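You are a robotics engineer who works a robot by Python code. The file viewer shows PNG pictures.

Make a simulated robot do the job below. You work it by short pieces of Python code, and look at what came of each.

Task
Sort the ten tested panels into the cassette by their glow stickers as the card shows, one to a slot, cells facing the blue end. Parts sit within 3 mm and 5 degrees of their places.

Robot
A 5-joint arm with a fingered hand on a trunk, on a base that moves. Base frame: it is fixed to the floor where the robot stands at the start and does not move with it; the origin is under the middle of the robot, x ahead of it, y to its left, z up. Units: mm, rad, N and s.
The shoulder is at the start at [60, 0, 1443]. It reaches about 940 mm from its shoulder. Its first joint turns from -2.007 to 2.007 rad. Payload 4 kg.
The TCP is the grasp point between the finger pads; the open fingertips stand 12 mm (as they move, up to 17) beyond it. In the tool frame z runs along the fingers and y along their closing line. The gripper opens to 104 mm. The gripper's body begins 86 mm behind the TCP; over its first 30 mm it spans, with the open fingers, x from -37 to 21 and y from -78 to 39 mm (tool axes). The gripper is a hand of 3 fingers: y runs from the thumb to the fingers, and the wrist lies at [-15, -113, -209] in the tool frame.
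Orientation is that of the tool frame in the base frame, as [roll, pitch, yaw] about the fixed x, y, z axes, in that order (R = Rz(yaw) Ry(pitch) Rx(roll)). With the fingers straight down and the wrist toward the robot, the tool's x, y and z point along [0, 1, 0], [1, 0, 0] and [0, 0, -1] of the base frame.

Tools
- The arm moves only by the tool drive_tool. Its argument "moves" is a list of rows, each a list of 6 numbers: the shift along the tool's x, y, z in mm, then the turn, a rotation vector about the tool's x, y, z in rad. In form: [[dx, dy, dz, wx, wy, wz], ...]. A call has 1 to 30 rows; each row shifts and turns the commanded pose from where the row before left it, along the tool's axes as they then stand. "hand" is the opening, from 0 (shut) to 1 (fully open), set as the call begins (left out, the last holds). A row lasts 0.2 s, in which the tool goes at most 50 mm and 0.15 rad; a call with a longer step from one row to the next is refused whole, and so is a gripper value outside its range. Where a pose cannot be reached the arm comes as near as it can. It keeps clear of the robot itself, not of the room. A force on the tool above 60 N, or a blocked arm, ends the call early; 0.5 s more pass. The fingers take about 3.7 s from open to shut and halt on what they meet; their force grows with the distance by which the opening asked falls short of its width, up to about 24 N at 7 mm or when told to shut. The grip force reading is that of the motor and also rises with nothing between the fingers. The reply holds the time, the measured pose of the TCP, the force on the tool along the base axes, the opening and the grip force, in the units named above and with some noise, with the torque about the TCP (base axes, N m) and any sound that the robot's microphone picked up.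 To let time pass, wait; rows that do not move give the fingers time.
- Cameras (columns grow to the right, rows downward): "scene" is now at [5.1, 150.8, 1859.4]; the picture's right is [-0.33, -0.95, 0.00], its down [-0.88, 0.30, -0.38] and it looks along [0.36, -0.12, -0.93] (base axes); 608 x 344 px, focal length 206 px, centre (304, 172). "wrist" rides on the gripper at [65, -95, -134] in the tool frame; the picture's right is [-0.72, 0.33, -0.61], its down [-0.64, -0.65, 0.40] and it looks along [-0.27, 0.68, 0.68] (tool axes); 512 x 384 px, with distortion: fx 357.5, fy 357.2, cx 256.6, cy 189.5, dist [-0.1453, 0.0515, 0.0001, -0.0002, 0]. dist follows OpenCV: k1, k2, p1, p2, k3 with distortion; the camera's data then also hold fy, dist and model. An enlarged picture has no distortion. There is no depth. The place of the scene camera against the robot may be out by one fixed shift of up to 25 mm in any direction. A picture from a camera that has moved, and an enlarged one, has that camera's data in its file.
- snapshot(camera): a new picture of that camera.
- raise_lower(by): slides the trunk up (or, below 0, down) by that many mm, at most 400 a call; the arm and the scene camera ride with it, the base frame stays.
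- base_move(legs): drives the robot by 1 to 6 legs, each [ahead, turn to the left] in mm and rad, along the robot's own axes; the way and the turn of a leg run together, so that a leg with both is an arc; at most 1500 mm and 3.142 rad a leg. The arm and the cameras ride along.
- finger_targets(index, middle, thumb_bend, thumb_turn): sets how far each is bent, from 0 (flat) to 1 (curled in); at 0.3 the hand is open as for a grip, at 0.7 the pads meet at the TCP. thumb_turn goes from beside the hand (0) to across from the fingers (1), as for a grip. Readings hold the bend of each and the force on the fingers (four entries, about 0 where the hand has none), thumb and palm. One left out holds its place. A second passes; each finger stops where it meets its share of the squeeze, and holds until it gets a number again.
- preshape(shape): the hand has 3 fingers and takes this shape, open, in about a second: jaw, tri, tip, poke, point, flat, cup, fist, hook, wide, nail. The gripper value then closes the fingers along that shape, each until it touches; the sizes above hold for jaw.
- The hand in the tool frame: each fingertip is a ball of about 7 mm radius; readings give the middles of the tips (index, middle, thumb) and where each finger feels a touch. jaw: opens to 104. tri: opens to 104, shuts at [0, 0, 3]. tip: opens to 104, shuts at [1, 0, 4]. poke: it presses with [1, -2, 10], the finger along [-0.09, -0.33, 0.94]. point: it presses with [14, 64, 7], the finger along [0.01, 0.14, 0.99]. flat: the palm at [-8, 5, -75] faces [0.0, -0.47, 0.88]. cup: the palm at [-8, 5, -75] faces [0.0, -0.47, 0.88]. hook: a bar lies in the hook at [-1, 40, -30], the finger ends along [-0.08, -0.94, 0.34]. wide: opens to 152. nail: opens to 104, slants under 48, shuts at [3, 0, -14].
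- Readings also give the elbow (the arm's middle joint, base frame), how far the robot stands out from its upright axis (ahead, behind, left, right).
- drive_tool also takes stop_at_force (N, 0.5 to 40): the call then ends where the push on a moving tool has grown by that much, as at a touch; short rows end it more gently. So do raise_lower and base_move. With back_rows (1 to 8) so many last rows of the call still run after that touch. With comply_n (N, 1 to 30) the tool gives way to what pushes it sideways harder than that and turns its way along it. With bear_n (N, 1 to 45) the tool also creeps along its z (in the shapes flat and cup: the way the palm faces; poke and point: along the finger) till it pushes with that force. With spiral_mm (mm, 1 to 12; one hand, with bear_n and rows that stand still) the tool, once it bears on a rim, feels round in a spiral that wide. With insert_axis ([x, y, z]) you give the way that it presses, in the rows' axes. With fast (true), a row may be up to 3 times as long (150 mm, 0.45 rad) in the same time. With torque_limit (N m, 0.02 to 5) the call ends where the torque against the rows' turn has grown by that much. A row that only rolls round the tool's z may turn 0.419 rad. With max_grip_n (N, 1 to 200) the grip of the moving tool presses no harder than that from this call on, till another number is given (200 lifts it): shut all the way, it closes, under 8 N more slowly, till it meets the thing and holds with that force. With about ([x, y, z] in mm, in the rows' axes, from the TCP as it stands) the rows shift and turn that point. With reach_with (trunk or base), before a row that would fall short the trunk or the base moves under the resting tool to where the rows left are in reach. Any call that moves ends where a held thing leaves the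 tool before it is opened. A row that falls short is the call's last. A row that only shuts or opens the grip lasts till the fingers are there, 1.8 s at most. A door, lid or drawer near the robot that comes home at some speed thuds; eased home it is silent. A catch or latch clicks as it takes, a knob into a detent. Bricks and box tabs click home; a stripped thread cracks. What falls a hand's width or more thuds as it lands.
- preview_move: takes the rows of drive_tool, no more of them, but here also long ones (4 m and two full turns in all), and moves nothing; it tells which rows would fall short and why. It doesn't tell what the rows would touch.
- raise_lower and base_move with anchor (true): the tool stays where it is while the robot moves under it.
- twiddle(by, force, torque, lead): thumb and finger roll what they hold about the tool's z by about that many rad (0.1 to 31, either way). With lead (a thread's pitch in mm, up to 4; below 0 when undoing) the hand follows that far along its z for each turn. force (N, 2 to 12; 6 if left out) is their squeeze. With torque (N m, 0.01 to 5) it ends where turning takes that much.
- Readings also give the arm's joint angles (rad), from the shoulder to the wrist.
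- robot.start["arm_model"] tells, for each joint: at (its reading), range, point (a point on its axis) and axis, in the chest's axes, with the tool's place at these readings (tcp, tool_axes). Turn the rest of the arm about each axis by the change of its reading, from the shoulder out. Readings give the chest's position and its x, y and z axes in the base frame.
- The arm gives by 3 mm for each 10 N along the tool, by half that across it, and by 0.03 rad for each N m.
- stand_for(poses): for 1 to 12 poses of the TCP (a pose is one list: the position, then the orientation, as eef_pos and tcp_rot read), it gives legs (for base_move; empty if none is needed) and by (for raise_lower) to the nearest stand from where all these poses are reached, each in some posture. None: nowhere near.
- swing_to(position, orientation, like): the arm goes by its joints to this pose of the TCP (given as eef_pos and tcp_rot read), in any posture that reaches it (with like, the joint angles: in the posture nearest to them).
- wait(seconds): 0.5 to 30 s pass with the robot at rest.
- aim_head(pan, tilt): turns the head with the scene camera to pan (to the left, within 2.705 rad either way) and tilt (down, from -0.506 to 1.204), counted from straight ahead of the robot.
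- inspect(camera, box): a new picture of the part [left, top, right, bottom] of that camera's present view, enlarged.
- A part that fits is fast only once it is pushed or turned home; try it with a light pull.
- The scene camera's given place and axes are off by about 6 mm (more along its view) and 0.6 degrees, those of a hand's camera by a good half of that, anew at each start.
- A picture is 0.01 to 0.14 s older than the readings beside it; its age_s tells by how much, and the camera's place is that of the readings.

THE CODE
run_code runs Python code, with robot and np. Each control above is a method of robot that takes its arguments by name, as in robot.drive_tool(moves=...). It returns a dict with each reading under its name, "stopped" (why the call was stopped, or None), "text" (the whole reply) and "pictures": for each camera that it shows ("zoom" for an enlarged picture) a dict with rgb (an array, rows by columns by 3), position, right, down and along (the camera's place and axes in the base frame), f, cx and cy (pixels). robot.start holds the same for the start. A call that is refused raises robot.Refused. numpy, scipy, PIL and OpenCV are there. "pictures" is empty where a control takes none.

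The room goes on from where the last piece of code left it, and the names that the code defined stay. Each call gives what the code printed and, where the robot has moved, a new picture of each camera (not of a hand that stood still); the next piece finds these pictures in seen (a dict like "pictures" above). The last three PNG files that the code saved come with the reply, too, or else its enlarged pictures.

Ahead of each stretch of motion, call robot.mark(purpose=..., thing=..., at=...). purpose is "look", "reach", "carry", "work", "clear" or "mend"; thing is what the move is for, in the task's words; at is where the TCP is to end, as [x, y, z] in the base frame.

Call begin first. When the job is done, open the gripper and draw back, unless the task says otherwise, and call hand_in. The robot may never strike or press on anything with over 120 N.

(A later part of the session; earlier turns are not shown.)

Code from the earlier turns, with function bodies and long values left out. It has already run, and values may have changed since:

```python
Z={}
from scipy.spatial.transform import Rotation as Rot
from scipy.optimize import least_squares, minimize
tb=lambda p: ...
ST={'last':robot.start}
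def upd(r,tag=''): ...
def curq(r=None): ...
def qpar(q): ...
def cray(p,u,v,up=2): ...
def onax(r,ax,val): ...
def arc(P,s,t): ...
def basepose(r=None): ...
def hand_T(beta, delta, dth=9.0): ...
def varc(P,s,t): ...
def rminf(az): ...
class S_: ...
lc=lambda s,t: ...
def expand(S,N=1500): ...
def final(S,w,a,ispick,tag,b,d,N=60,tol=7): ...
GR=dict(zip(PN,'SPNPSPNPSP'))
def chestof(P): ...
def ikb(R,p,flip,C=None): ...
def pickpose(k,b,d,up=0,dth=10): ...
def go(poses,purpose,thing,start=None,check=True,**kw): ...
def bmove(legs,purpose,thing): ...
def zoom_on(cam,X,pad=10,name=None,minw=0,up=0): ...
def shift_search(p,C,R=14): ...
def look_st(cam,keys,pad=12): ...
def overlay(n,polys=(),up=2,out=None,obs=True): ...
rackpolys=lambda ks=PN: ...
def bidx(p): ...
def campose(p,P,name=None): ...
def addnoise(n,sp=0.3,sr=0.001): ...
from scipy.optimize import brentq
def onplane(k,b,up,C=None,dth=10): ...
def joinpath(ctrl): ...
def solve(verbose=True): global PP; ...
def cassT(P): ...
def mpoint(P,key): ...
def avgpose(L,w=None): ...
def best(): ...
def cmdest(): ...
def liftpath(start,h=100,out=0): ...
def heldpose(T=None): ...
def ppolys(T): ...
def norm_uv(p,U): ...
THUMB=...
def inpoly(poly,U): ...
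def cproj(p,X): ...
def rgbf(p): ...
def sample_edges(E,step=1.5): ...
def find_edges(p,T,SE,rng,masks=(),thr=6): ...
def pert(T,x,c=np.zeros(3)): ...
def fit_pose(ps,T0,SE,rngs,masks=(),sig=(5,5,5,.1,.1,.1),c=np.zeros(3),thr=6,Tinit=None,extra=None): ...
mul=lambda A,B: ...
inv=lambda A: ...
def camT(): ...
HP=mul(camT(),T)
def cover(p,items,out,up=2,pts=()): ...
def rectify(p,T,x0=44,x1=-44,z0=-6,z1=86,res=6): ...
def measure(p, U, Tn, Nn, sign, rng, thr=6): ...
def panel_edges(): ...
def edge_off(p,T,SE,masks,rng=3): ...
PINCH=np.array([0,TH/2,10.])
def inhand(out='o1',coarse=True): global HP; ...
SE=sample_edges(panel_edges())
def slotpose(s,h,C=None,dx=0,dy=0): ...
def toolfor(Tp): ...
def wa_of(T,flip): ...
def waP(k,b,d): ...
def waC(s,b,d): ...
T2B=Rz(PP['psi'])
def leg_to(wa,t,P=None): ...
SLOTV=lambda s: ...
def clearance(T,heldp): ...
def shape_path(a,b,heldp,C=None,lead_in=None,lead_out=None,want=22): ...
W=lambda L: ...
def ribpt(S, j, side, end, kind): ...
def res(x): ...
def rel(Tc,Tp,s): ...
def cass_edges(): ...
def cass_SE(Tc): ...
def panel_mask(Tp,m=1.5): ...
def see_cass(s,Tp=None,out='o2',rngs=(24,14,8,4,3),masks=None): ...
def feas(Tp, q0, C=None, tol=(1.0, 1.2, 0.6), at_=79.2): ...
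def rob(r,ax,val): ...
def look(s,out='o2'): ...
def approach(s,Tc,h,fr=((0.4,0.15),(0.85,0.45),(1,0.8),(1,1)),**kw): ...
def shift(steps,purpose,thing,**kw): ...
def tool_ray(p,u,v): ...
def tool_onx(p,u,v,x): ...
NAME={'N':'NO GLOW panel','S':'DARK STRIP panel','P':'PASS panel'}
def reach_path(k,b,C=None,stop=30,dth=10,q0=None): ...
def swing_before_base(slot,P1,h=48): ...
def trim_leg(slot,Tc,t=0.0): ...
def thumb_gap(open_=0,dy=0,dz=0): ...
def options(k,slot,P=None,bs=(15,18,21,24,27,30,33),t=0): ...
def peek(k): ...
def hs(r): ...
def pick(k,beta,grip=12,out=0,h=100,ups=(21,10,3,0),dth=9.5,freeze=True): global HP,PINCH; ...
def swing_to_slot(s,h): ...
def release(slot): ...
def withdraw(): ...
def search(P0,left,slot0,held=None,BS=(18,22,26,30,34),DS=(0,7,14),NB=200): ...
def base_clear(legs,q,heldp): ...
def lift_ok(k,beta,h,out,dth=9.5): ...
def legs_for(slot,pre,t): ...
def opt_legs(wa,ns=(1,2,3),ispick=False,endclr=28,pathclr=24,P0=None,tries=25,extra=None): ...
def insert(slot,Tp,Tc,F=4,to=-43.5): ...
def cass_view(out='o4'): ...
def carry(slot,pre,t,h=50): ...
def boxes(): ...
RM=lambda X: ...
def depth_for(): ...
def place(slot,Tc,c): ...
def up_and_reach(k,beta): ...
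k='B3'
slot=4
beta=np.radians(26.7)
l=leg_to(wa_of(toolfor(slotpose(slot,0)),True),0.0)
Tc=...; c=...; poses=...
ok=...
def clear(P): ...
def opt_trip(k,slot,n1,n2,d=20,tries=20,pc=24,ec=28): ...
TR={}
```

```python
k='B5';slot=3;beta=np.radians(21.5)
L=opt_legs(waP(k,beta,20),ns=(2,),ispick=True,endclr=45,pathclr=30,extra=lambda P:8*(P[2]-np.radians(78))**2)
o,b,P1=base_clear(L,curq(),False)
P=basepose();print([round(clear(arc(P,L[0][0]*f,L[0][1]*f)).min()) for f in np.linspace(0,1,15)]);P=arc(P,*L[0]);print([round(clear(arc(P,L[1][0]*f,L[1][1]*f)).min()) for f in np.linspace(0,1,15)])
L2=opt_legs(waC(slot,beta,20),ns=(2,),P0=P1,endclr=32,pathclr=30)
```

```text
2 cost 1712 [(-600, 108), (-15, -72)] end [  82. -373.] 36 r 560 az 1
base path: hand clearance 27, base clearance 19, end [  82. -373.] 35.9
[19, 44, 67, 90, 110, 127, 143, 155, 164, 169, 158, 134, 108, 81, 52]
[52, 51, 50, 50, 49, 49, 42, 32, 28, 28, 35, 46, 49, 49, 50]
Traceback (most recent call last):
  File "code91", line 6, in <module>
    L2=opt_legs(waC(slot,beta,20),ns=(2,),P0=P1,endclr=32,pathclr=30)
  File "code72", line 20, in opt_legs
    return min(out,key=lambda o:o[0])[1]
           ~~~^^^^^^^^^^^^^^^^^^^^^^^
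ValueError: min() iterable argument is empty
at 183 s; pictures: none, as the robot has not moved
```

```python
def prof(L,P=None):
    P=basepose() if P is None else P;o=[]
    for s,t in L: o.append([round(clear(arc(P,s*f,t*f)).min()) for f in np.linspace(0,1,13)]);P=arc(P,s,t)
    return o,P
for l1 in ((-205,60),(-220,62),(-235,66)):
    for t2 in (12,20,28):
        a_=(l1[0],np.radians(l1[1]));L=[a_,leg_to(waP(k,beta,20),np.radians(t2),arc(basepose(),*a_))];o,P=prof(L)
        print(l1,t2,round(L[1][0]),P[:2].round(),round(np.degrees(P[2])),'r',qpar(ikb(*pickpose(k,beta,20),False,chestof(P))[0])[1].round(),o[0][:7],min(o[1]))
```

```text
(-205, 60) 12 -450 [  37. -452.] 72 r 615.0 [19, 24, 30, 34, 39, 43, 46] 46
(-205, 60) 20 -414 [  79. -428.] 80 r 606.0 [19, 24, 30, 34, 39, 43, 46] 16
(-205, 60) 28 -387 [ 114. -409.] 88 r 578.0 [19, 24, 30, 34, 39, 43, 46] 7
(-220, 62) 12 -423 [  52. -443.] 74 r 612.0 [19, 25, 31, 37, 42, 47, 51] 36
(-220, 62) 20 -393 [  89. -422.] 82 r 602.0 [19, 25, 31, 37, 42, 47, 51] 13
(-220, 62) 28 -369 [ 121. -405.] 90 r 572.0 [19, 25, 31, 37, 42, 47, 51] 1
(-235, 66) 12 -375 [  87. -420.] 78 r 599.0 [19, 26, 32, 38, 44, 49, 53] 10
(-235, 66) 20 -352 [ 118. -404.] 86 r 571.0 [19, 26, 32, 38, 44, 49, 53] 5
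(-235, 66) 28 -334 [ 145. -390.] 94 r 547.0 [19, 26, 32, 38, 44, 49, 53] -14
at 183 s; pictures: none, as the robot has not moved
```

```python
beta=np.radians(19)
for l1 in ((-205,62),(-215,64),(-225,67)):
    for t2 in (8,13,18):
        a_=(l1[0],np.radians(l1[1]));L=[a_,leg_to(waP(k,beta,22),np.radians(t2),arc(basepose(),*a_))];o,P=prof(L)
        print(l1,t2,round(L[1][0]),P[:2].round(),round(np.degrees(P[2])),'r',qpar(ikb(*pickpose(k,beta,22),False,chestof(P))[0])[1].round(),o[0][:7],min(o[1]))
```

```text
(-205, 62) 8 -361 [  75. -373.] 70 r 583.0 [19, 24, 29, 33, 37, 41, 44] 37
(-205, 62) 13 -345 [  96. -364.] 75 r 565.0 [19, 24, 29, 33, 37, 41, 44] 33
(-205, 62) 18 -332 [ 114. -356.] 80 r 548.0 [19, 24, 29, 33, 37, 41, 44] 29
(-215, 64) 8 -339 [  89. -365.] 72 r 569.0 [19, 24, 30, 35, 39, 43, 46] 32
(-215, 64) 13 -326 [ 107. -358.] 77 r 553.0 [19, 24, 30, 35, 39, 43, 46] 34
(-215, 64) 18 -315 [ 124. -351.] 82 r 538.0 [19, 24, 30, 35, 39, 43, 46] 22
(-225, 67) 8 -311 [ 111. -354.] 75 r 546.0 [19, 25, 30, 35, 40, 43, 47] 31
(-225, 67) 13 -300 [ 127. -347.] 80 r 533.0 [19, 25, 30, 35, 40, 43, 47] 22
(-225, 67) 18 -291 [ 142. -342.] 85 r 521.0 [19, 25, 30, 35, 40, 43, 47] 13
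at 183 s; pictures: none, as the robot has not moved
```

```python
a_=(-226,np.radians(66.5));L=[a_,leg_to(waP(k,beta,22),np.radians(7.5),arc(basepose(),*a_))];print(L,prof(L))
o,b,P1=base_clear(L,curq(),False);assert o>14
r=bmove(L,'reach',NAME[GR[k]]);assert not r['stopped']
beta=brentq(lambda b:onplane(k,b,0)[0]-22,0.2,0.8);print(np.degrees(beta))
poses=reach_path(k,beta);print([tb(p).round().tolist() for R,p in poses])
r=go(poses,'reach',NAME[GR[k]],start=best(),hand=0.2);peek(k);print(lift_ok(k,beta,100,0))
```

```text
[(-226, np.float64(1.160643952576229)), (np.float64(-316.35883834778014), np.float64(0.1308996938995747))] ([[19, 25, 31, 36, 40, 44, 48, 51, 53, 54, 55, 55, 54], [54, 64, 73, 82, 90, 99, 97, 84, 72, 61, 52, 44, 30]], array([ 103.722, -357.56 ,    1.295]))
base path: hand clearance 26, base clearance 19, end [ 104. -358.] 74.2
base stopped None at [ 110.8 -359.4] 74.77 off [ 7.1 -1.8] 0.58 clock 188.0
Traceback (most recent call last):
  File "code94", line 5, in <module>
    beta=brentq(lambda b:onplane(k,b,0)[0]-22,0.2,0.8);print(np.degrees(beta))
  File "code94", line 5, in <lambda>
    beta=brentq(lambda b:onplane(k,b,0)[0]-22,0.2,0.8);print(np.degrees(beta))
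                         ~~~~~~~^^^^^^^
  File "code28", line 11, in onplane
    d=brentq(lambda d:ikb(*pickpose(k,b,d,up,dth),False,C)[1],-300,300);return d,pickpose(k,b,d,up,dth)
ValueError: f(a) and f(b) must have different signs
at 188 s; pictures: scene, wrist
```

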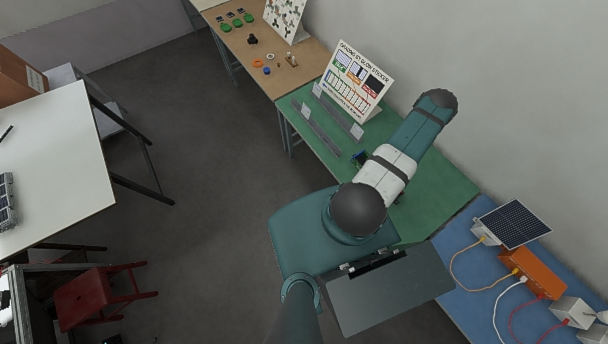

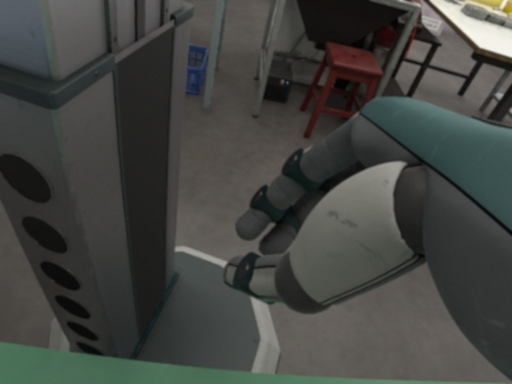

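```python
print(clear(basepose()).ravel().round())
beta=brentq(lambda b:onplane(k,b,0)[0]-22,0.27,0.42);print(np.degrees(beta))
poses=reach_path(k,beta);print([tb(p).round().tolist() for R,p in poses])
r=go(poses,'reach',NAME[GR[k]],start=best(),hand=0.2);peek(k);print(lift_ok(k,beta,100,0))
```

```text
[393. 142. 179. 440. 626.  30. 870. 458. 847.  26.]
19.362307437410504
delta 22.0 q [40. 90. 58.  4. 43.] [ 558. -321.]
rows 26 clear [104, 102, 98, 93, 89, 84, 80, 69, 57, 43, 33, 24, 22, 30, 43, 50, 50, 51, 48, 36, 25, 24, 24, 24, 20, 11]
[[357.0, -279.0, 928.0], [363.0, -276.0, 930.0], [373.0, -271.0, 933.0], [383.0, -265.0, 935.0], [394.0, -257.0, 937.0], [405.0, -249.0, 938.0], [416.0, -239.0, 938.0], [428.0, -228.0, 938.0], [440.0, -215.0, 937.0], [452.0, -202.0, 937.0], [465.0, -187.0, 935.0], [478.0, -171.0, 934.0], [491.0, -154.0, 933.0], [505.0, -136.0, 932.0], [519.0, -117.0, 931.0], [533.0, -97.0, 930.0], [548.0, -76.0, 929.0], [562.0, -55.0, 929.0], [576.0, -33.0, 930.0], [591.0, -10.0, 930.0], [605.0, 13.0, 931.0], [618.0, 36.0, 932.0], [631.0, 59.0, 932.0], [642.0, 81.0, 929.0], [647.0, 95.0, 922.0], [646.0, 98.0, 909.0]]
rows 26 stopped None err [-1.2  0.3 -1.3] [-0.04  0.14 -0.15] F [-0.  -0.3 -0.3] open 22.1 
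True
at 194 s; pictures: scene, wrist, o1.png
```

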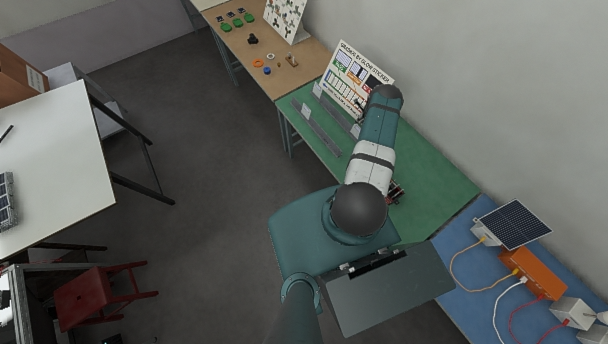

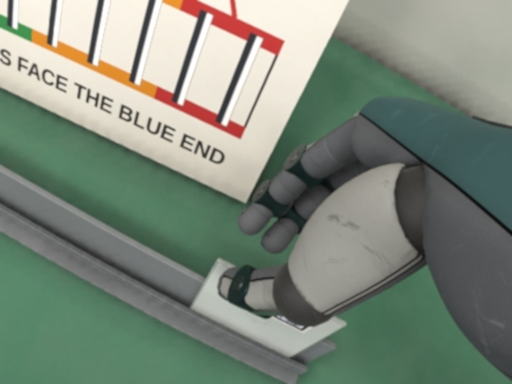

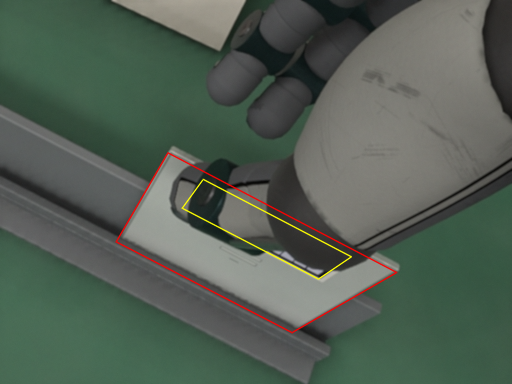

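```python
_inhand=inhand
def inhand(out='o1',coarse=True):
    global HP
    T,ps=_inhand(out,coarse)
    def score(T):
        T2,i=fit_pose(ps,T,SE,(3.5,),[THUMB],c=PINCH);return (np.abs(i['e'])<0.6).sum(),i['mad']
    s0=score(T)
    if s0[1]>0.28:
        for dx in ([0,0.8,-1,0.03,0,0],[0,-0.8,1,-0.03,0,0],[0,0,-1.5,0,0,0],[0,0,1.5,0,0,0]):
            T2,_=fit_pose(ps,pert(T,np.array(dx,float),PINCH),SE,(6,3.5,3.5),[THUMB],c=PINCH);s=score(T2)
            if s[0]>s0[0]: T,s0=T2,s
        HP=mul(camT(),T);print('refit',s0,HP[0][:,1])
    return T,ps
pick(k,beta,h=95,dth=9.5)
L=opt_legs(wa_of(toolfor(slotpose(slot,0)),True),ns=(2,3),endclr=27,pathclr=26)
print(prof(L))
```

```text
rows 4 stopped None err [-0.5  0.8  0.2] [-0.04  0.14 -0.03] F [ 0.5 -1.2 -0.3] open 22.1 
196.6 jaw 12.3 [8.3, 1.8, 0.0, 0.0, 10.1, 0.1] [0.7, 0.71, 0.69, 1.0] [[6.1, 3.9, 3.3], [-11.0, 5.2, 2.8], [-0.1, -7.6, 1.6]]
197.5 fingers 8.6 [6.5, 2.4, 0.0, 0.1, 8.7, 0.0] [0.7, 0.71, 0.68, 1.0] [[6.1, 3.9, 3.3], [-11.0, 5.2, 2.8], [0.7, -8.0, 1.7]]
rows 7 stopped None err [-0.2 -0.3  0.9] [ 0.1   0.   -0.01] F [ 0.3  0.2 -1.1] open 0.2 
199.3 fingers 8.5 [6.1, 2.8, 0.1, 0.0, 8.7, 0.0] [0.7, 0.71, 0.68, 1.0] [[6.1, 3.9, 3.3], [-10.6, 6.5, 3.7], [0.7, -8.0, 1.7]]
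inhand n 242 mad 0.05 tips [[27.9, 6.8, 6.4], [12.1, 8.7, 12.1], [23.2, -5.4, 7.8]] normal [0.04  0.993 0.113] beta 19.3
settle [ 6.477 -0.089 -2.306]
Traceback (most recent call last):
  File "code96", line 16, in <module>
    L=opt_legs(wa_of(toolfor(slotpose(slot,0)),True),ns=(2,3),endclr=27,pathclr=26)
  File "code72", line 20, in opt_legs
    return min(out,key=lambda o:o[0])[1]
           ~~~^^^^^^^^^^^^^^^^^^^^^^^
ValueError: min() iterable argument is empty
at 199 s; pictures: scene, wrist, o1.png
```

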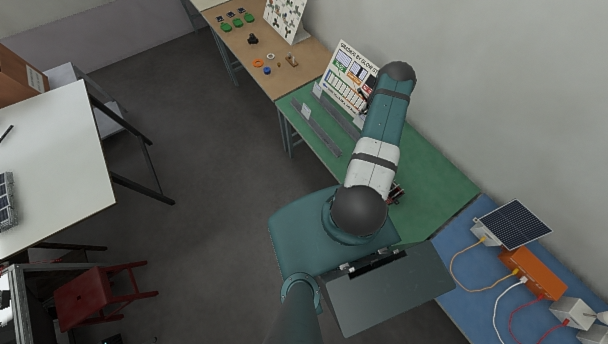

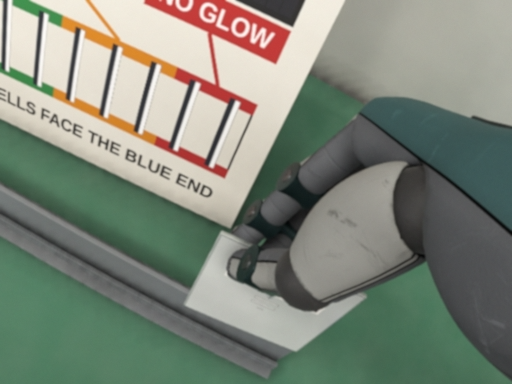

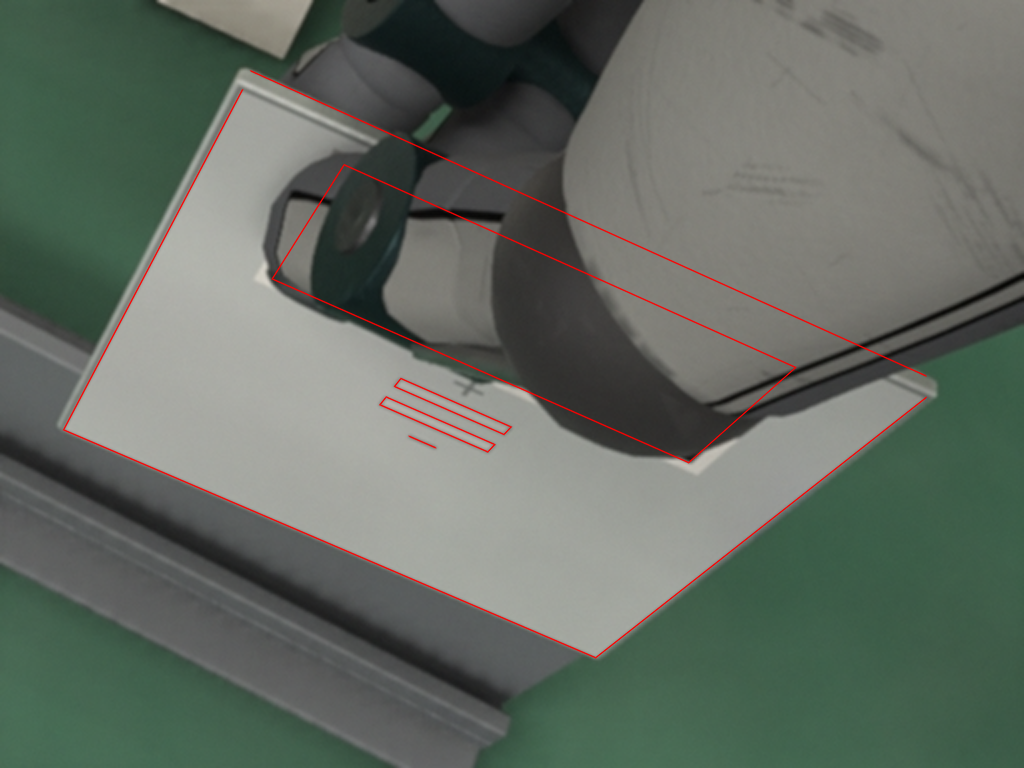

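```python
def best_stand(wa):
    w,a=wa;ph=np.arctan2(a[1],a[0]);o=[]
    for h in np.radians(np.arange(-10,16,1.)):
        r_=np.arange(260,560,2.);P=np.c_[w[0]-r_*np.cos(ph)-60*np.cos(h),w[1]-r_*np.sin(ph)-60*np.sin(h),r_*0+h];c=clear(P).min(0);i=c.argmax();o.append((c[i].round(1),P[i,:2].round().tolist(),round(np.degrees(h)),r_[i]))
    return sorted(o)[::-1][:3]
print(best_stand(wa_of(toolfor(slotpose(slot,0)),True)))
for sv in ([8,0,-1.5],[6,-0.3,1.5],[6,-0.3,5],[5,-0.3,7]):
    SETTLE=Rot.from_rotvec(np.radians(sv)).as_matrix();print(sv,best_stand(waC(slot,beta,22.5))[0])
n=zoom_on('scene',[T2B@[400,v,z] for v in (480,640) for z in (0,780)],6,up=2);print(n)
```

```text
[(np.float64(15.3), [392.0, 184.0], 0, np.float64(470.0)), (np.float64(13.7), [391.0, 185.0], 1, np.float64(472.0)), (np.float64(13.1), [392.0, 185.0], -1, np.float64(470.0))]
[8, 0, -1.5] (np.float64(14.2), [393.0, 185.0], 0, np.float64(476.0))
[6, -0.3, 1.5] (np.float64(31.1), [375.0, 171.0], 0, np.float64(464.0))
[6, -0.3, 5] (np.float64(43.2), [364.0, 160.0], 0, np.float64(460.0))
[5, -0.3, 7] (np.float64(52.9), [354.0, 153.0], 0, np.float64(456.0))
sz234
at 199 s; pictures: sz234.png
```

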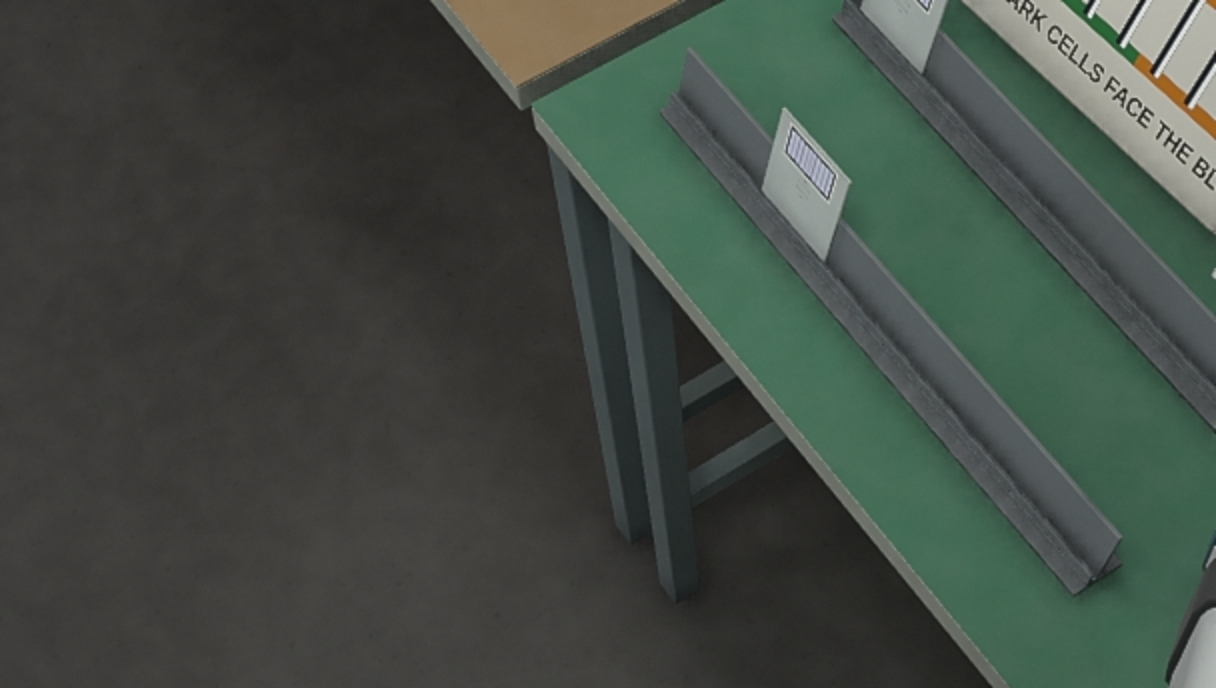

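```python
robot.mark(purpose='carry',thing='PASS panel',at=ST['last']['eef_pos'])
r=upd(robot.finger_targets(middle=0.72),'trim');hs(r)
T,_=inhand('o1');print('settle',np.degrees(Rot.from_matrix(HP[0]@hand_T(beta,0,10)[0]).as_rotvec()))
print(best_stand(wa_of(toolfor(slotpose(slot,0)),True)))
print([onax(cray(Z['sz234'],*uv),2,0) for uv in [(676,603),(698,592),(660,585)]])
```

```text
200.2 fingers 10.5 [5.9, 4.2, 0.1, 0.0, 10.2, 0.1] [0.7, 0.71, 0.68, 1.0] [[6.1, 3.9, 3.3], [-10.7, 3.0, 0.6], [0.7, -8.0, 1.7]]
inhand n 284 mad 0.07 tips [[28.4, 7.0, 6.3], [11.8, 6.7, 10.2], [22.7, -4.7, 8.1]] normal [-0.051  0.994  0.094] beta 22.4
settle [ 5.444 -2.871  2.787]
[(np.float64(45.2), [362.0, 158.0], 0, np.float64(458.0)), (np.float64(44.5), [360.0, 161.0], 1, np.float64(462.0)), (np.float64(44.1), [358.0, 165.0], 2, np.float64(468.0))]
[array([409. , 531.5,   0. ]), array([437.9, 528.7,   0. ]), array([406.8, 561.9,   0. ])]
at 200 s; pictures: scene, wrist, o1.png
```

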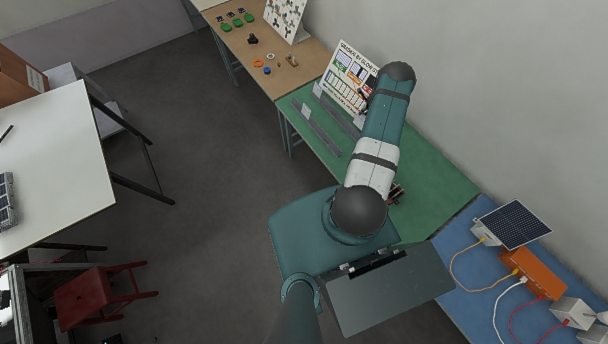

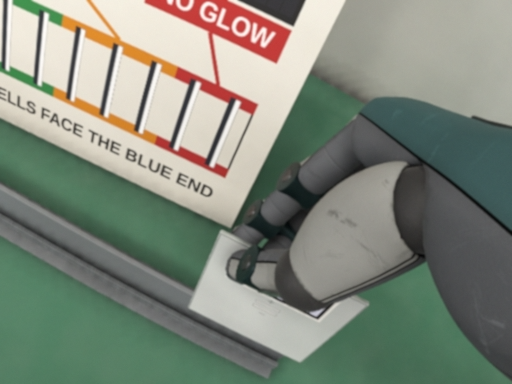

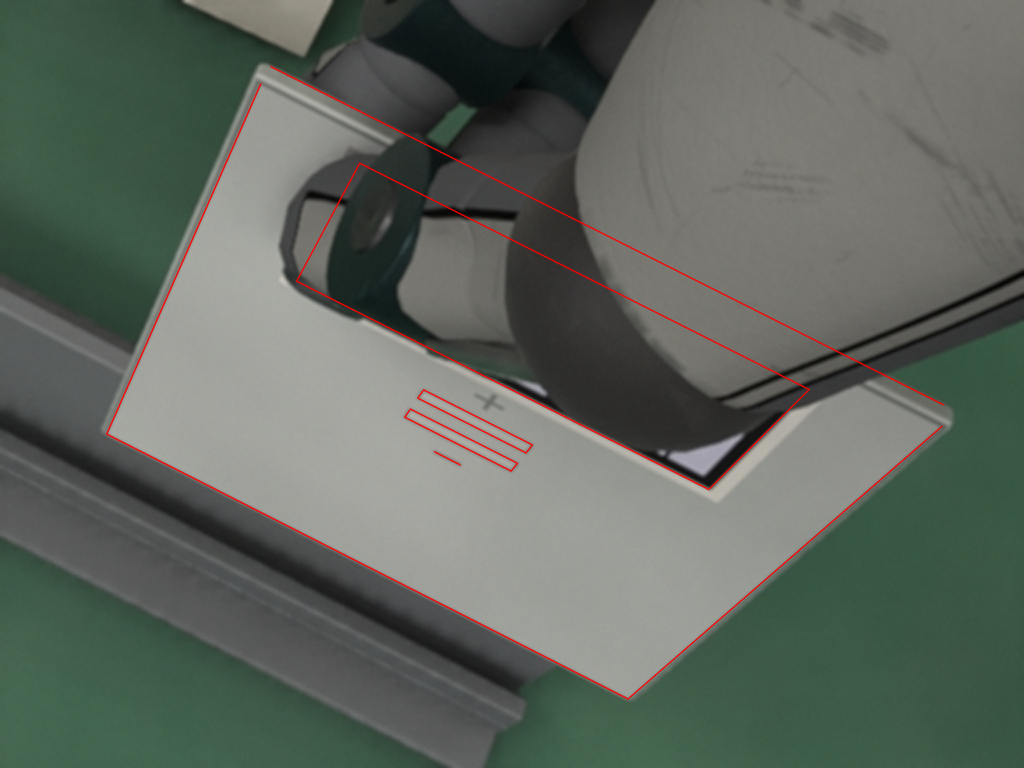

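```python
L=opt_legs(wa_of(toolfor(slotpose(slot,0)),True),ns=(2,),endclr=38,pathclr=34);print(prof(L))
P1=base_clear(L,curq(),True)[2]
poses,q=swing_before_base(slot,P1,h=55);o,b,_=base_clear(L,q,True);assert o>14 and b>24
r=go(poses,'carry',NAME[GR[k]],start=best());hs(r)
T,_=inhand(None)
L=opt_legs(wa_of(toolfor(slotpose(slot,0)),True),ns=(2,),endclr=34,pathclr=32)
o,b,_=base_clear(L,curq(),True);assert o>11 and b>24
r=bmove(L[:1],'carry',NAME[GR[k]]);assert not r['stopped']
T,_=inhand(None)
L=opt_legs(wa_of(toolfor(slotpose(slot,0)),True),ns=(1,),endclr=25,pathclr=22);print(prof(L))
for dt in (-6,-3,0,3):
    l=leg_to(wa_of(toolfor(slotpose(slot,0)),True),L[0][1]+np.radians(dt));print(dt,l,prof([l]))
```

```text
2 cost 982 [(424, 1), (193, -69)] end [353. 170.] 7 r 479 az -72
([[26, 40, 53, 69, 88, 96, 87, 78, 69, 60, 52, 43, 34], [34, 37, 39, 41, 43, 44, 45, 45, 44, 43, 42, 40, 38]], array([353.346, 170.455,   0.119]))
base path: hand clearance -194, base clearance 26, end [353. 170.] 6.8
q [  72.   77.   86.   65. -150.] [ 479. -289.]
rows 26 clear [45, 41, 39, 46, 38, 38, 37, 30, 22, 28, 35, 38, 42, 47, 44, 40, 37, 33, 30, 27, 24, 22, 22, 27, 31, 32]
base path: hand clearance 17, base clearance 26, end [353. 170.] 6.8
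rows 26 stopped None err [ 2.5 -0.8  0.1] [ 0.01 -0.01 -0.19] F [0.1 0.3 0.1] open 0.2 
205.8 fingers 10.4 [6.0, 4.1, 0.1, 0.1, 10.3, 0.0] [0.7, 0.72, 0.68, 1.0] [[6.1, 3.9, 3.3], [-10.7, 3.6, 0.8], [0.7, -8.0, 1.7]]
inhand n 281 mad 0.14 tips [[28.4, 7.1, 6.4], [11.9, 7.6, 10.5], [22.5, -4.5, 8.2]] normal [-0.061  0.994  0.087] beta 22.6
2 cost 959 [(418, 0), (185, -65)] end [352. 161.] 9 r 473 az -73
base path: hand clearance 17, base clearance 26, end [352. 161.] 9.0
base stopped None at [219.4  38.1] 74.56 off [-1.8 -5.9] 0.13 clock 208.4
inhand n 282 mad 0.10 tips [[28.4, 7.0, 6.4], [11.9, 7.5, 10.4], [22.5, -4.6, 8.2]] normal [-0.061  0.994  0.088] beta 22.6
1 cost 425 [(190, -60)] end [349. 165.] 14 r 483 az -79
([[34, 36, 37, 38, 38, 38, 38, 37, 35, 33, 31, 28, 25]], array([349.042, 164.884,   0.247]))
-6 (np.float64(190.54797037088494), np.float64(-1.159067253380824)) ([[34, 36, 38, 40, 41, 42, 42, 42, 41, 40, 38, 36, 34]], array([354.573, 157.112,   0.142]))
-3 (np.float64(190.11062316234293), np.float64(-1.1067073758209942)) ([[34, 36, 38, 39, 40, 40, 40, 39, 38, 37, 35, 32, 29]], array([351.776, 160.947,   0.195]))
0 (np.float64(190.03453537707207), np.float64(-1.0543474982611643)) ([[34, 36, 37, 38, 38, 38, 38, 37, 35, 33, 31, 28, 25]], array([349.087, 164.928,   0.247]))
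3 (np.float64(190.32581770031075), np.float64(-1.0019876207013343)) ([[34, 35, 36, 37, 37, 37, 36, 34, 32, 30, 27, 24, 20]], array([346.497, 169.075,   0.299]))
at 208 s; pictures: scene, wrist, 877_zoom.png, 879_zoom.png, 881_zoom.png
```

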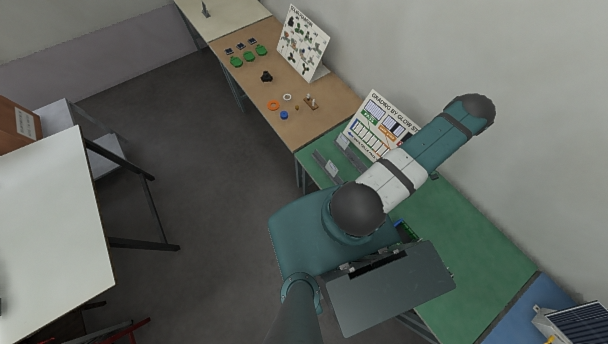

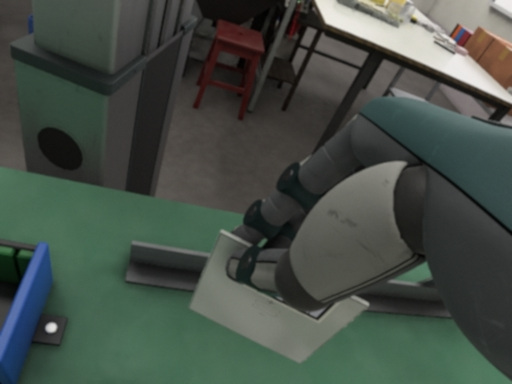

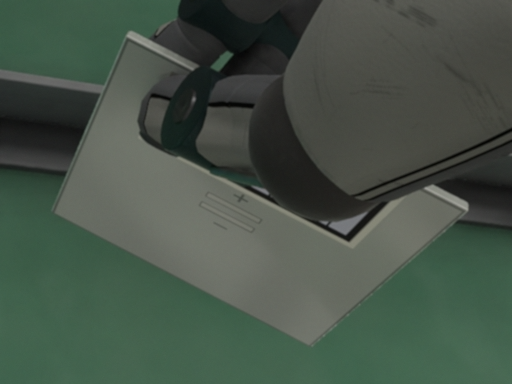

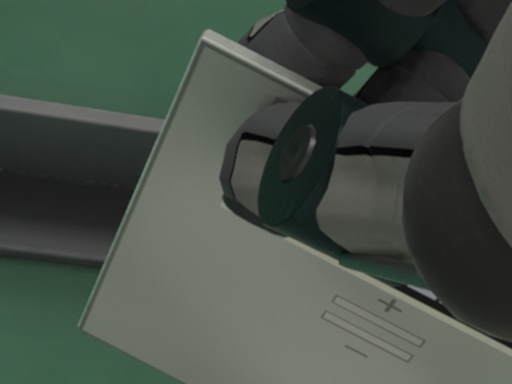

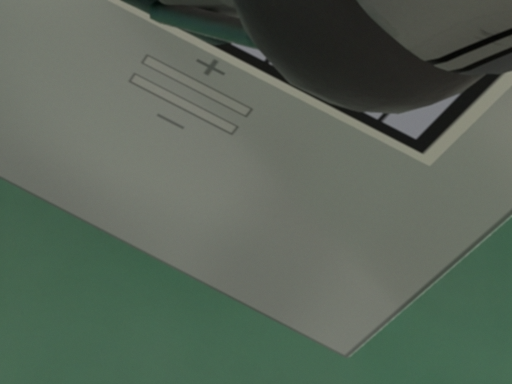

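```python
CARD=[T2B@onax(cray(Z['k'],1035,521),2,801),T2B@onax(cray(Z['k'],951,28),2,1055),T2B@onax(cray(Z['k'],175,160),2,1055),T2B@onax(cray(Z['a'],308,193),2,801)]
n=zoom_on('scene',CARD,6);overlay(n,[(CARD,(255,0,0))],out='o4');print(n,clearance(best(),True))
l=leg_to(wa_of(toolfor(slotpose(slot,0)),True),np.radians(-68));o,b,_=base_clear([l],curq(),True);assert o>11 and b>24
r=bmove([l],'carry',NAME[GR[k]]);hs(r)
Tp,Tc,c=look(slot);st,poses=approach(slot,Tc,6);print(trim_leg(slot,Tc))
```

```text
sz244 47.915621408968704
base path: hand clearance 18, base clearance 34, end [356. 155.] 6.6
base stopped None at [356.7 160.4] 7.14 off [0.6 5.2] 0.59 clock 211.7
211.7 fingers 9.9 [6.2, 4.1, 0.0, 0.0, 10.2, 0.0] [0.7, 0.72, 0.68, 1.0] [[6.1, 3.9, 3.3], [-10.7, 3.6, 0.8], [0.7, -8.0, 1.7]]
inhand n 279 mad 0.10 tips [[28.4, 7.0, 6.3], [11.9, 7.5, 10.4], [22.5, -4.6, 8.2]] normal [-0.062  0.994  0.091] beta 22.6
cass n [40, 30, 84] mad 0.28 x [ 0.66  1.13 -0.5 ] [-0.2 -0.2  0.1]
bottom mid [  7.78 -14.21  54.09] L [-32.2 -14.1  53.8] R [ 47.8 -14.3  54.3] top [  7.3 -14.2 133.3] rot deg [-0.   -0.35 -0.14]
residual tilt [ 0.29 -0.48 -0.21]
(np.float64(-3.927646709833046), 0.0)
at 212 s; pictures: scene, wrist, o4.png, o2.png
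```

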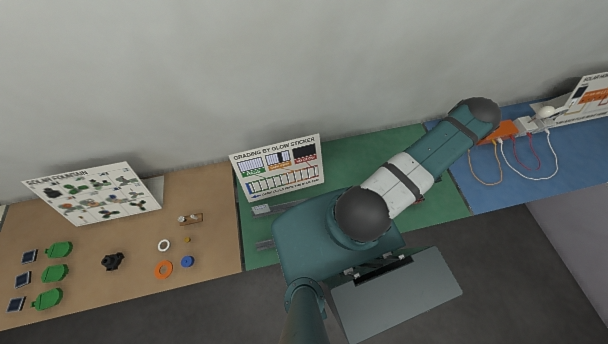

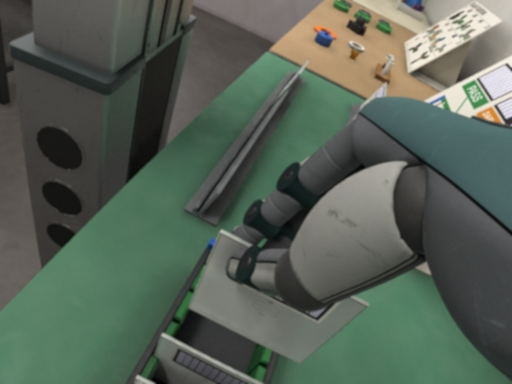

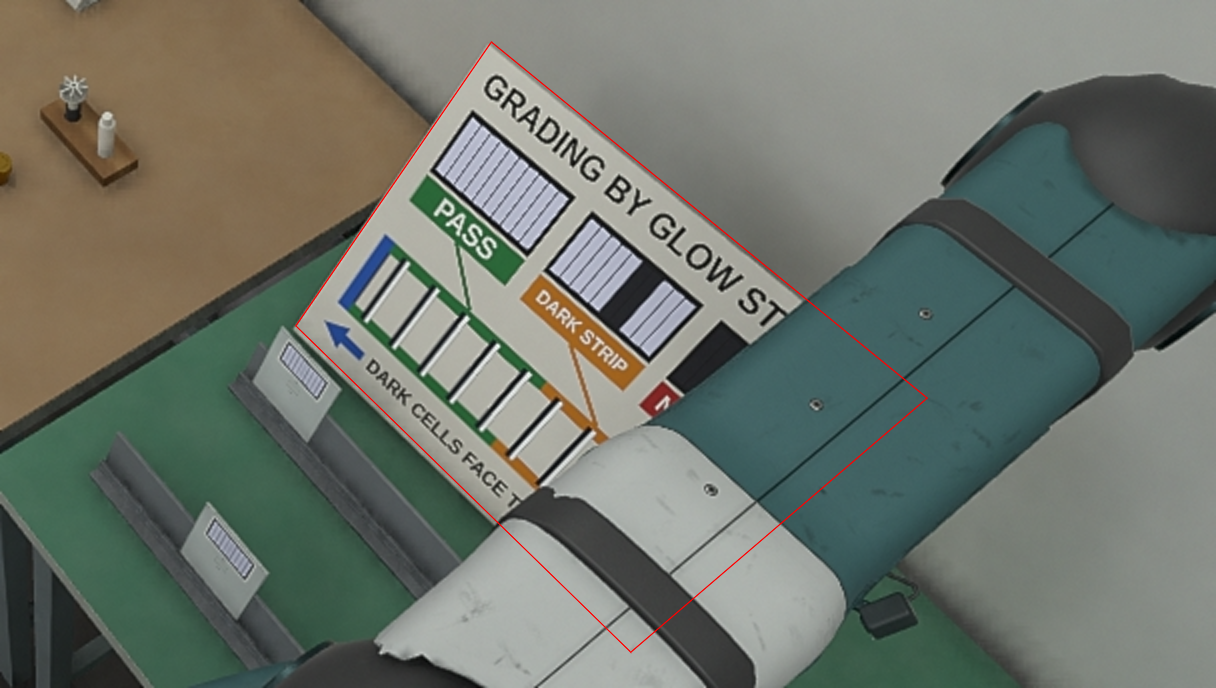

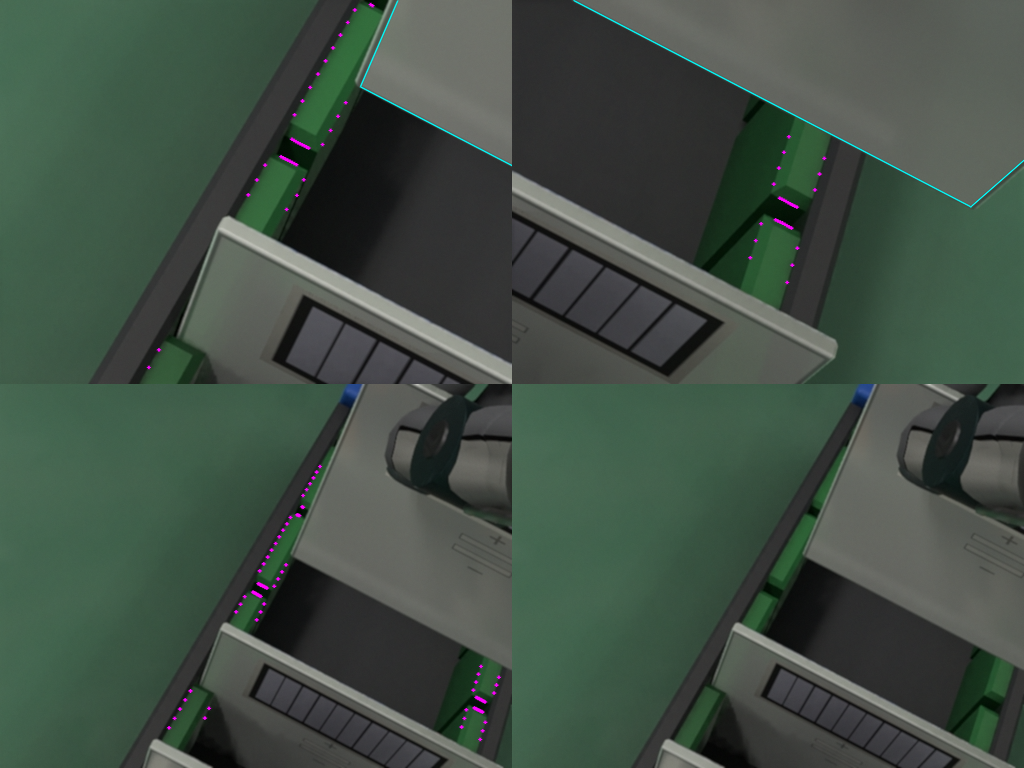

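```python
ok=place(slot,Tc,c);print(ok)
if ok: ok=release(slot)
```

```text
residual tilt [ 0.29 -0.47 -0.21]
rows 5 stopped None err [ 1.  -3.6 -1.2] [-0.29  0.12 -0.02] F [0.7 0.2 0.2] open 0.2 
213.0 fingers 9.8 [6.1, 4.2, 0.0, 0.1, 10.2, 0.0] [0.7, 0.72, 0.68, 1.0] [[6.1, 3.9, 3.3], [-10.7, 3.6, 0.8], [0.7, -8.0, 1.7]]
inhand n 284 mad 0.12 tips [[28.4, 7.0, 6.3], [11.9, 7.5, 10.4], [22.5, -4.7, 8.2]] normal [-0.064  0.994  0.09 ] beta 22.6
cass n [12, 12, 33] mad 0.11 x [-0.35 -0.12 -0.02] [-0.   0.  -0.2]
bottom mid [ 0.2  -0.68  6.55] L [-39.8  -0.4   6.3] R [40.2 -0.9  6.8] top [-0.3 -0.7 85.7] rot deg [ 0.05 -0.37 -0.38]
stop above floor 1.5 2.8
rows 13 stopped None err [-1.4 -1.7 -0.3] [-0.1   0.1  -0.04] F [ 0.1  0.2 -0.7] open 0.2 
215.9 fingers 9.8 [6.0, 4.2, 0.0, 0.1, 10.2, 0.1] [0.7, 0.72, 0.68, 1.0] [[6.1, 3.9, 3.3], [-10.7, 3.6, 0.8], [0.7, -8.0, 1.7]]
cass n [0, 0, 24] mad 0.14 x [-0.11  1.34  0.53] [0.  0.  1.7]
bottom mid [  0.22  -1.34 -41.03] L [-39.8  -1.1 -41.3] R [ 40.2  -1.6 -40.7] top [-0.4 -1.4 38.2] rot deg [ 0.01 -0.45 -0.33]
edge offsets [None, -0.05, None, 0.19, -0.09, -0.11, 0.11]
True
217.2 fingers 0.1 [0.0, 0.0, 0.0, 0.0, 0.0, 0.1] [0.6, 0.65, 0.67, 1.0] [[6.1, 16.5, 6.3], [-11.0, 13.2, 3.8], [0.0, -12.5, 3.8]]
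0.673 [0.0, -0.4, -1.2] None
[[29.9, 19.8, 7.7], [13.0, 17.3, 12.3], [22.5, -8.9, 10.9]]
at 217 s; pictures: scene, wrist, o2.png, o3.png, o1.png
```

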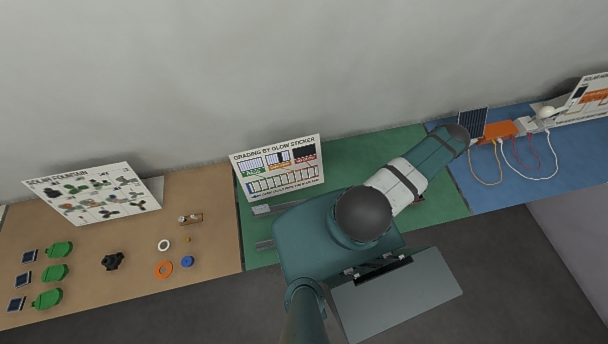

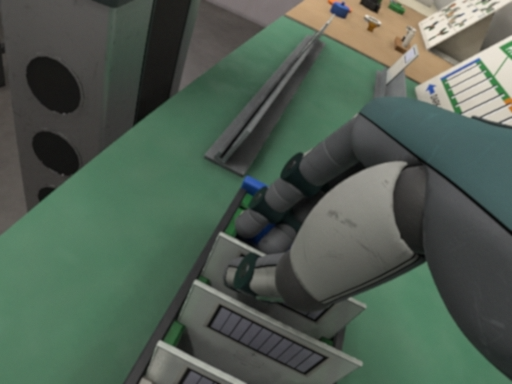

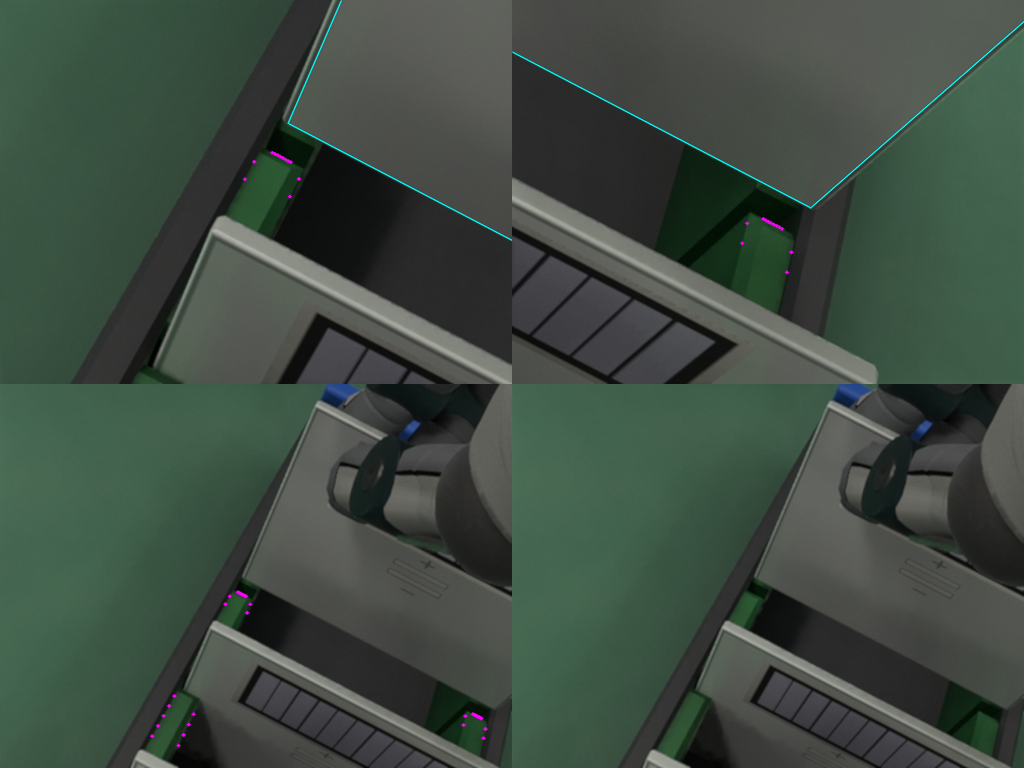

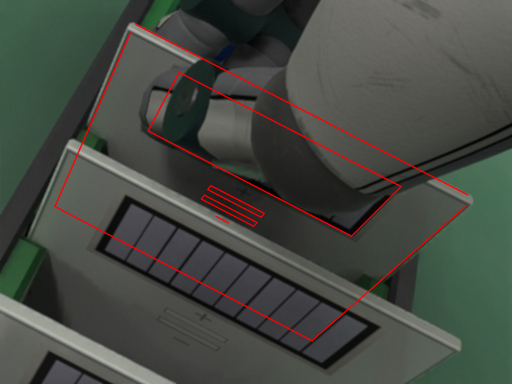

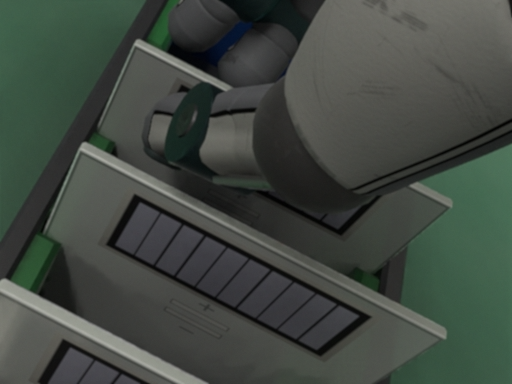

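```python
SETTLE=Rot.from_rotvec(np.radians([5.3,-0.5,1.7])).as_matrix()
options('B1',2,bs=(26,27,28,29,30));options('B1',1,bs=(27,28,29,30))
for sl in (2,1):
 for b in (26,28,30):
  for t in (-7,0,8):
    leg=leg_to(waP('F2',np.radians(b),16),np.radians(t));P=arc(basepose(),*leg);q=qpar(ikb(*pickpose('F2',np.radians(b),16),False,chestof(P))[0])
    l2=leg_to(waC(sl,np.radians(b),16),np.radians(3)-P[2],P);Q=arc(P,*l2)
    b3=brentq(lambda x:onplane('B1',x,0,chestof(Q))[0]-15,0.3,0.7);l3=leg_to(waC(1,b3,15),0,Q)
    print(sl,b,t,'leg %.0f r %.0f az %.0f | leg %.0f -> %.0f %.0f clr %.0f | B1 beta %.1f leg %.0f'%(leg[0],q[1],np.degrees(q[0]),l2[0],Q[0],Q[1],clear(Q).min(),np.degrees(b3),l3[0]))
```

```text
B1 2 beta 26 delta -47.7 r 213 az 34 leg 69 -> 425 169 clr -35
B1 2 beta 27 delta -40.5 r 216 az 35 leg 58 -> 415 168 clr -24
B1 2 beta 28 delta -33.5 r 218 az 36 leg 48 -> 405 166 clr -14
B1 2 beta 29 delta -26.7 r 220 az 37 leg 38 -> 395 165 clr -4
B1 2 beta 30 delta -20.0 r 222 az 38 leg 28 -> 385 164 clr 5
B1 1 beta 27 delta -40.5 r 216 az 35 leg 74 -> 430 170 clr -39
B1 1 beta 28 delta -33.5 r 218 az 36 leg 64 -> 420 168 clr -30
B1 1 beta 29 delta -26.7 r 220 az 37 leg 54 -> 411 167 clr -20
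B1 1 beta 30 delta -20.0 r 222 az 38 leg 45 -> 401 166 clr -11
Traceback (most recent call last):
  File "code102", line 9, in <module>
    b3=brentq(lambda x:onplane('B1',x,0,chestof(Q))[0]-15,0.3,0.7);l3=leg_to(waC(1,b3,15),0,Q)
ValueError: f(a) and f(b) must have different signs
at 217 s; pictures: none, as the robot has not moved
```

```python
for kk,sl in (('F2',2),('B1',2),('F2',1),('B1',1)):
 for b in (26,29,32):
  for t in (-7,0,8):
    leg=leg_to(waP(kk,np.radians(b),16),np.radians(t));P=arc(basepose(),*leg);q=qpar(ikb(*pickpose(kk,np.radians(b),16),False,chestof(P))[0])
    l2=leg_to(waC(sl,np.radians(b),16),np.radians(0)-P[2],P);Q=arc(P,*l2)
    print(kk,sl,b,t,'leg %.0f r %.0f az %.0f | leg %.0f -> %.0f %.0f clr %.0f'%(leg[0],q[1],np.degrees(q[0]),l2[0],Q[0],Q[1],clear(Q).min()))
options('B1',2,bs=(32,33,34))
```

```text
F2 2 26 -7 leg -140 r 186 az 41 | leg 157 -> 374 152 clr 33
F2 2 26 0 leg -142 r 188 az 34 | leg 158 -> 373 153 clr 34
F2 2 26 8 leg -145 r 191 az 26 | leg 160 -> 373 153 clr 34
F2 2 29 -7 leg -119 r 162 az 44 | leg 125 -> 363 153 clr 44
F2 2 29 0 leg -119 r 162 az 37 | leg 124 -> 363 153 clr 44
F2 2 29 8 leg -119 r 162 az 29 | leg 124 -> 362 154 clr 45
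F2 2 32 -7 leg -102 r 142 az 46 | leg 97 -> 352 154 clr 54
F2 2 32 0 leg -101 r 140 az 39 | leg 96 -> 352 154 clr 54
F2 2 32 8 leg -99 r 138 az 31 | leg 94 -> 352 154 clr 54
B1 2 26 -7 leg -87 r 329 az 41 | leg 102 -> 372 155 clr 35
B1 2 26 0 leg -84 r 325 az 34 | leg 99 -> 371 156 clr 36
B1 2 26 8 leg -80 r 320 az 26 | leg 94 -> 371 157 clr 36
B1 2 29 -7 leg -56 r 297 az 44 | leg 59 -> 360 157 clr 47
B1 2 29 0 leg -51 r 291 az 37 | leg 54 -> 360 157 clr 47
B1 2 29 8 leg -43 r 282 az 29 | leg 46 -> 360 158 clr 47
B1 2 32 -7 leg -32 r 271 az 46 | leg 24 -> 349 158 clr 50
B1 2 32 0 leg -25 r 263 az 39 | leg 18 -> 349 158 clr 51
B1 2 32 8 leg -16 r 251 az 31 | leg 8 -> 349 158 clr 50
F2 1 26 -7 leg -140 r 186 az 41 | leg 173 -> 389 152 clr 18
F2 1 26 0 leg -142 r 188 az 34 | leg 173 -> 388 153 clr 19
F2 1 26 8 leg -145 r 191 az 26 | leg 175 -> 387 155 clr 20
F2 1 29 -7 leg -119 r 162 az 44 | leg 142 -> 380 153 clr 27
F2 1 29 0 leg -119 r 162 az 37 | leg 141 -> 379 154 clr 28
F2 1 29 8 leg -119 r 162 az 29 | leg 140 -> 378 156 clr 29
F2 1 32 -7 leg -102 r 142 az 46 | leg 116 -> 370 154 clr 37
F2 1 32 0 leg -101 r 140 az 39 | leg 114 -> 370 155 clr 37
F2 1 32 8 leg -99 r 138 az 31 | leg 111 -> 369 156 clr 38
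B1 1 26 -7 leg -87 r 329 az 41 | leg 117 -> 388 155 clr 19
B1 1 26 0 leg -84 r 325 az 34 | leg 114 -> 386 157 clr 21
B1 1 26 8 leg -80 r 320 az 26 | leg 108 -> 385 159 clr 22
B1 1 29 -7 leg -56 r 297 az 44 | leg 76 -> 377 157 clr 30
B1 1 29 0 leg -51 r 291 az 37 | leg 71 -> 377 158 clr 30
B1 1 29 8 leg -43 r 282 az 29 | leg 62 -> 376 160 clr 31
B1 1 32 -7 leg -32 r 271 az 46 | leg 43 -> 368 158 clr 39
B1 1 32 0 leg -25 r 263 az 39 | leg 36 -> 367 159 clr 40
B1 1 32 8 leg -16 r 251 az 31 | leg 26 -> 366 161 clr 41
B1 2 beta 32 delta -7.2 r 226 az 39 leg 10 -> 366 162 clr 24
B1 2 beta 33 delta -1.1 r 228 az 40 leg 1 -> 357 160 clr 33
B1 2 beta 34 delta 4.8 r 230 az 40 leg -8 -> 349 159 clr 42
at 217 s; pictures: none, as the robot has not moved
```

```python
k='B1';slot=2;beta=np.radians(33.4)
up_and_reach(k,beta);print(lift_ok(k,beta,85,0))
```

```text
delta 1.2730819077346496 [   0.698  240.404 -344.473    2.499    1.089]
rows 22 clear [27, 33, 44, 52, 52, 52, 42, 38, 34, 30, 27, 24, 22, 22, 26, 26, 28, 32, 26, 24, 19, 10]
rows 3 stopped None err [-0.7 -0.   2.2] [-0.02 -0.02 -0.02] F [-0.1 -0.2  0.3] open 16.8 
rows 22 stopped None err [ 1.9 -1.1  2.1] [ 0.18 -0.1  -0.2 ] F [ 1.3 -1.1 -0.3] open 19.6 
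True
at 224 s; pictures: scene, wrist, o1.png
```

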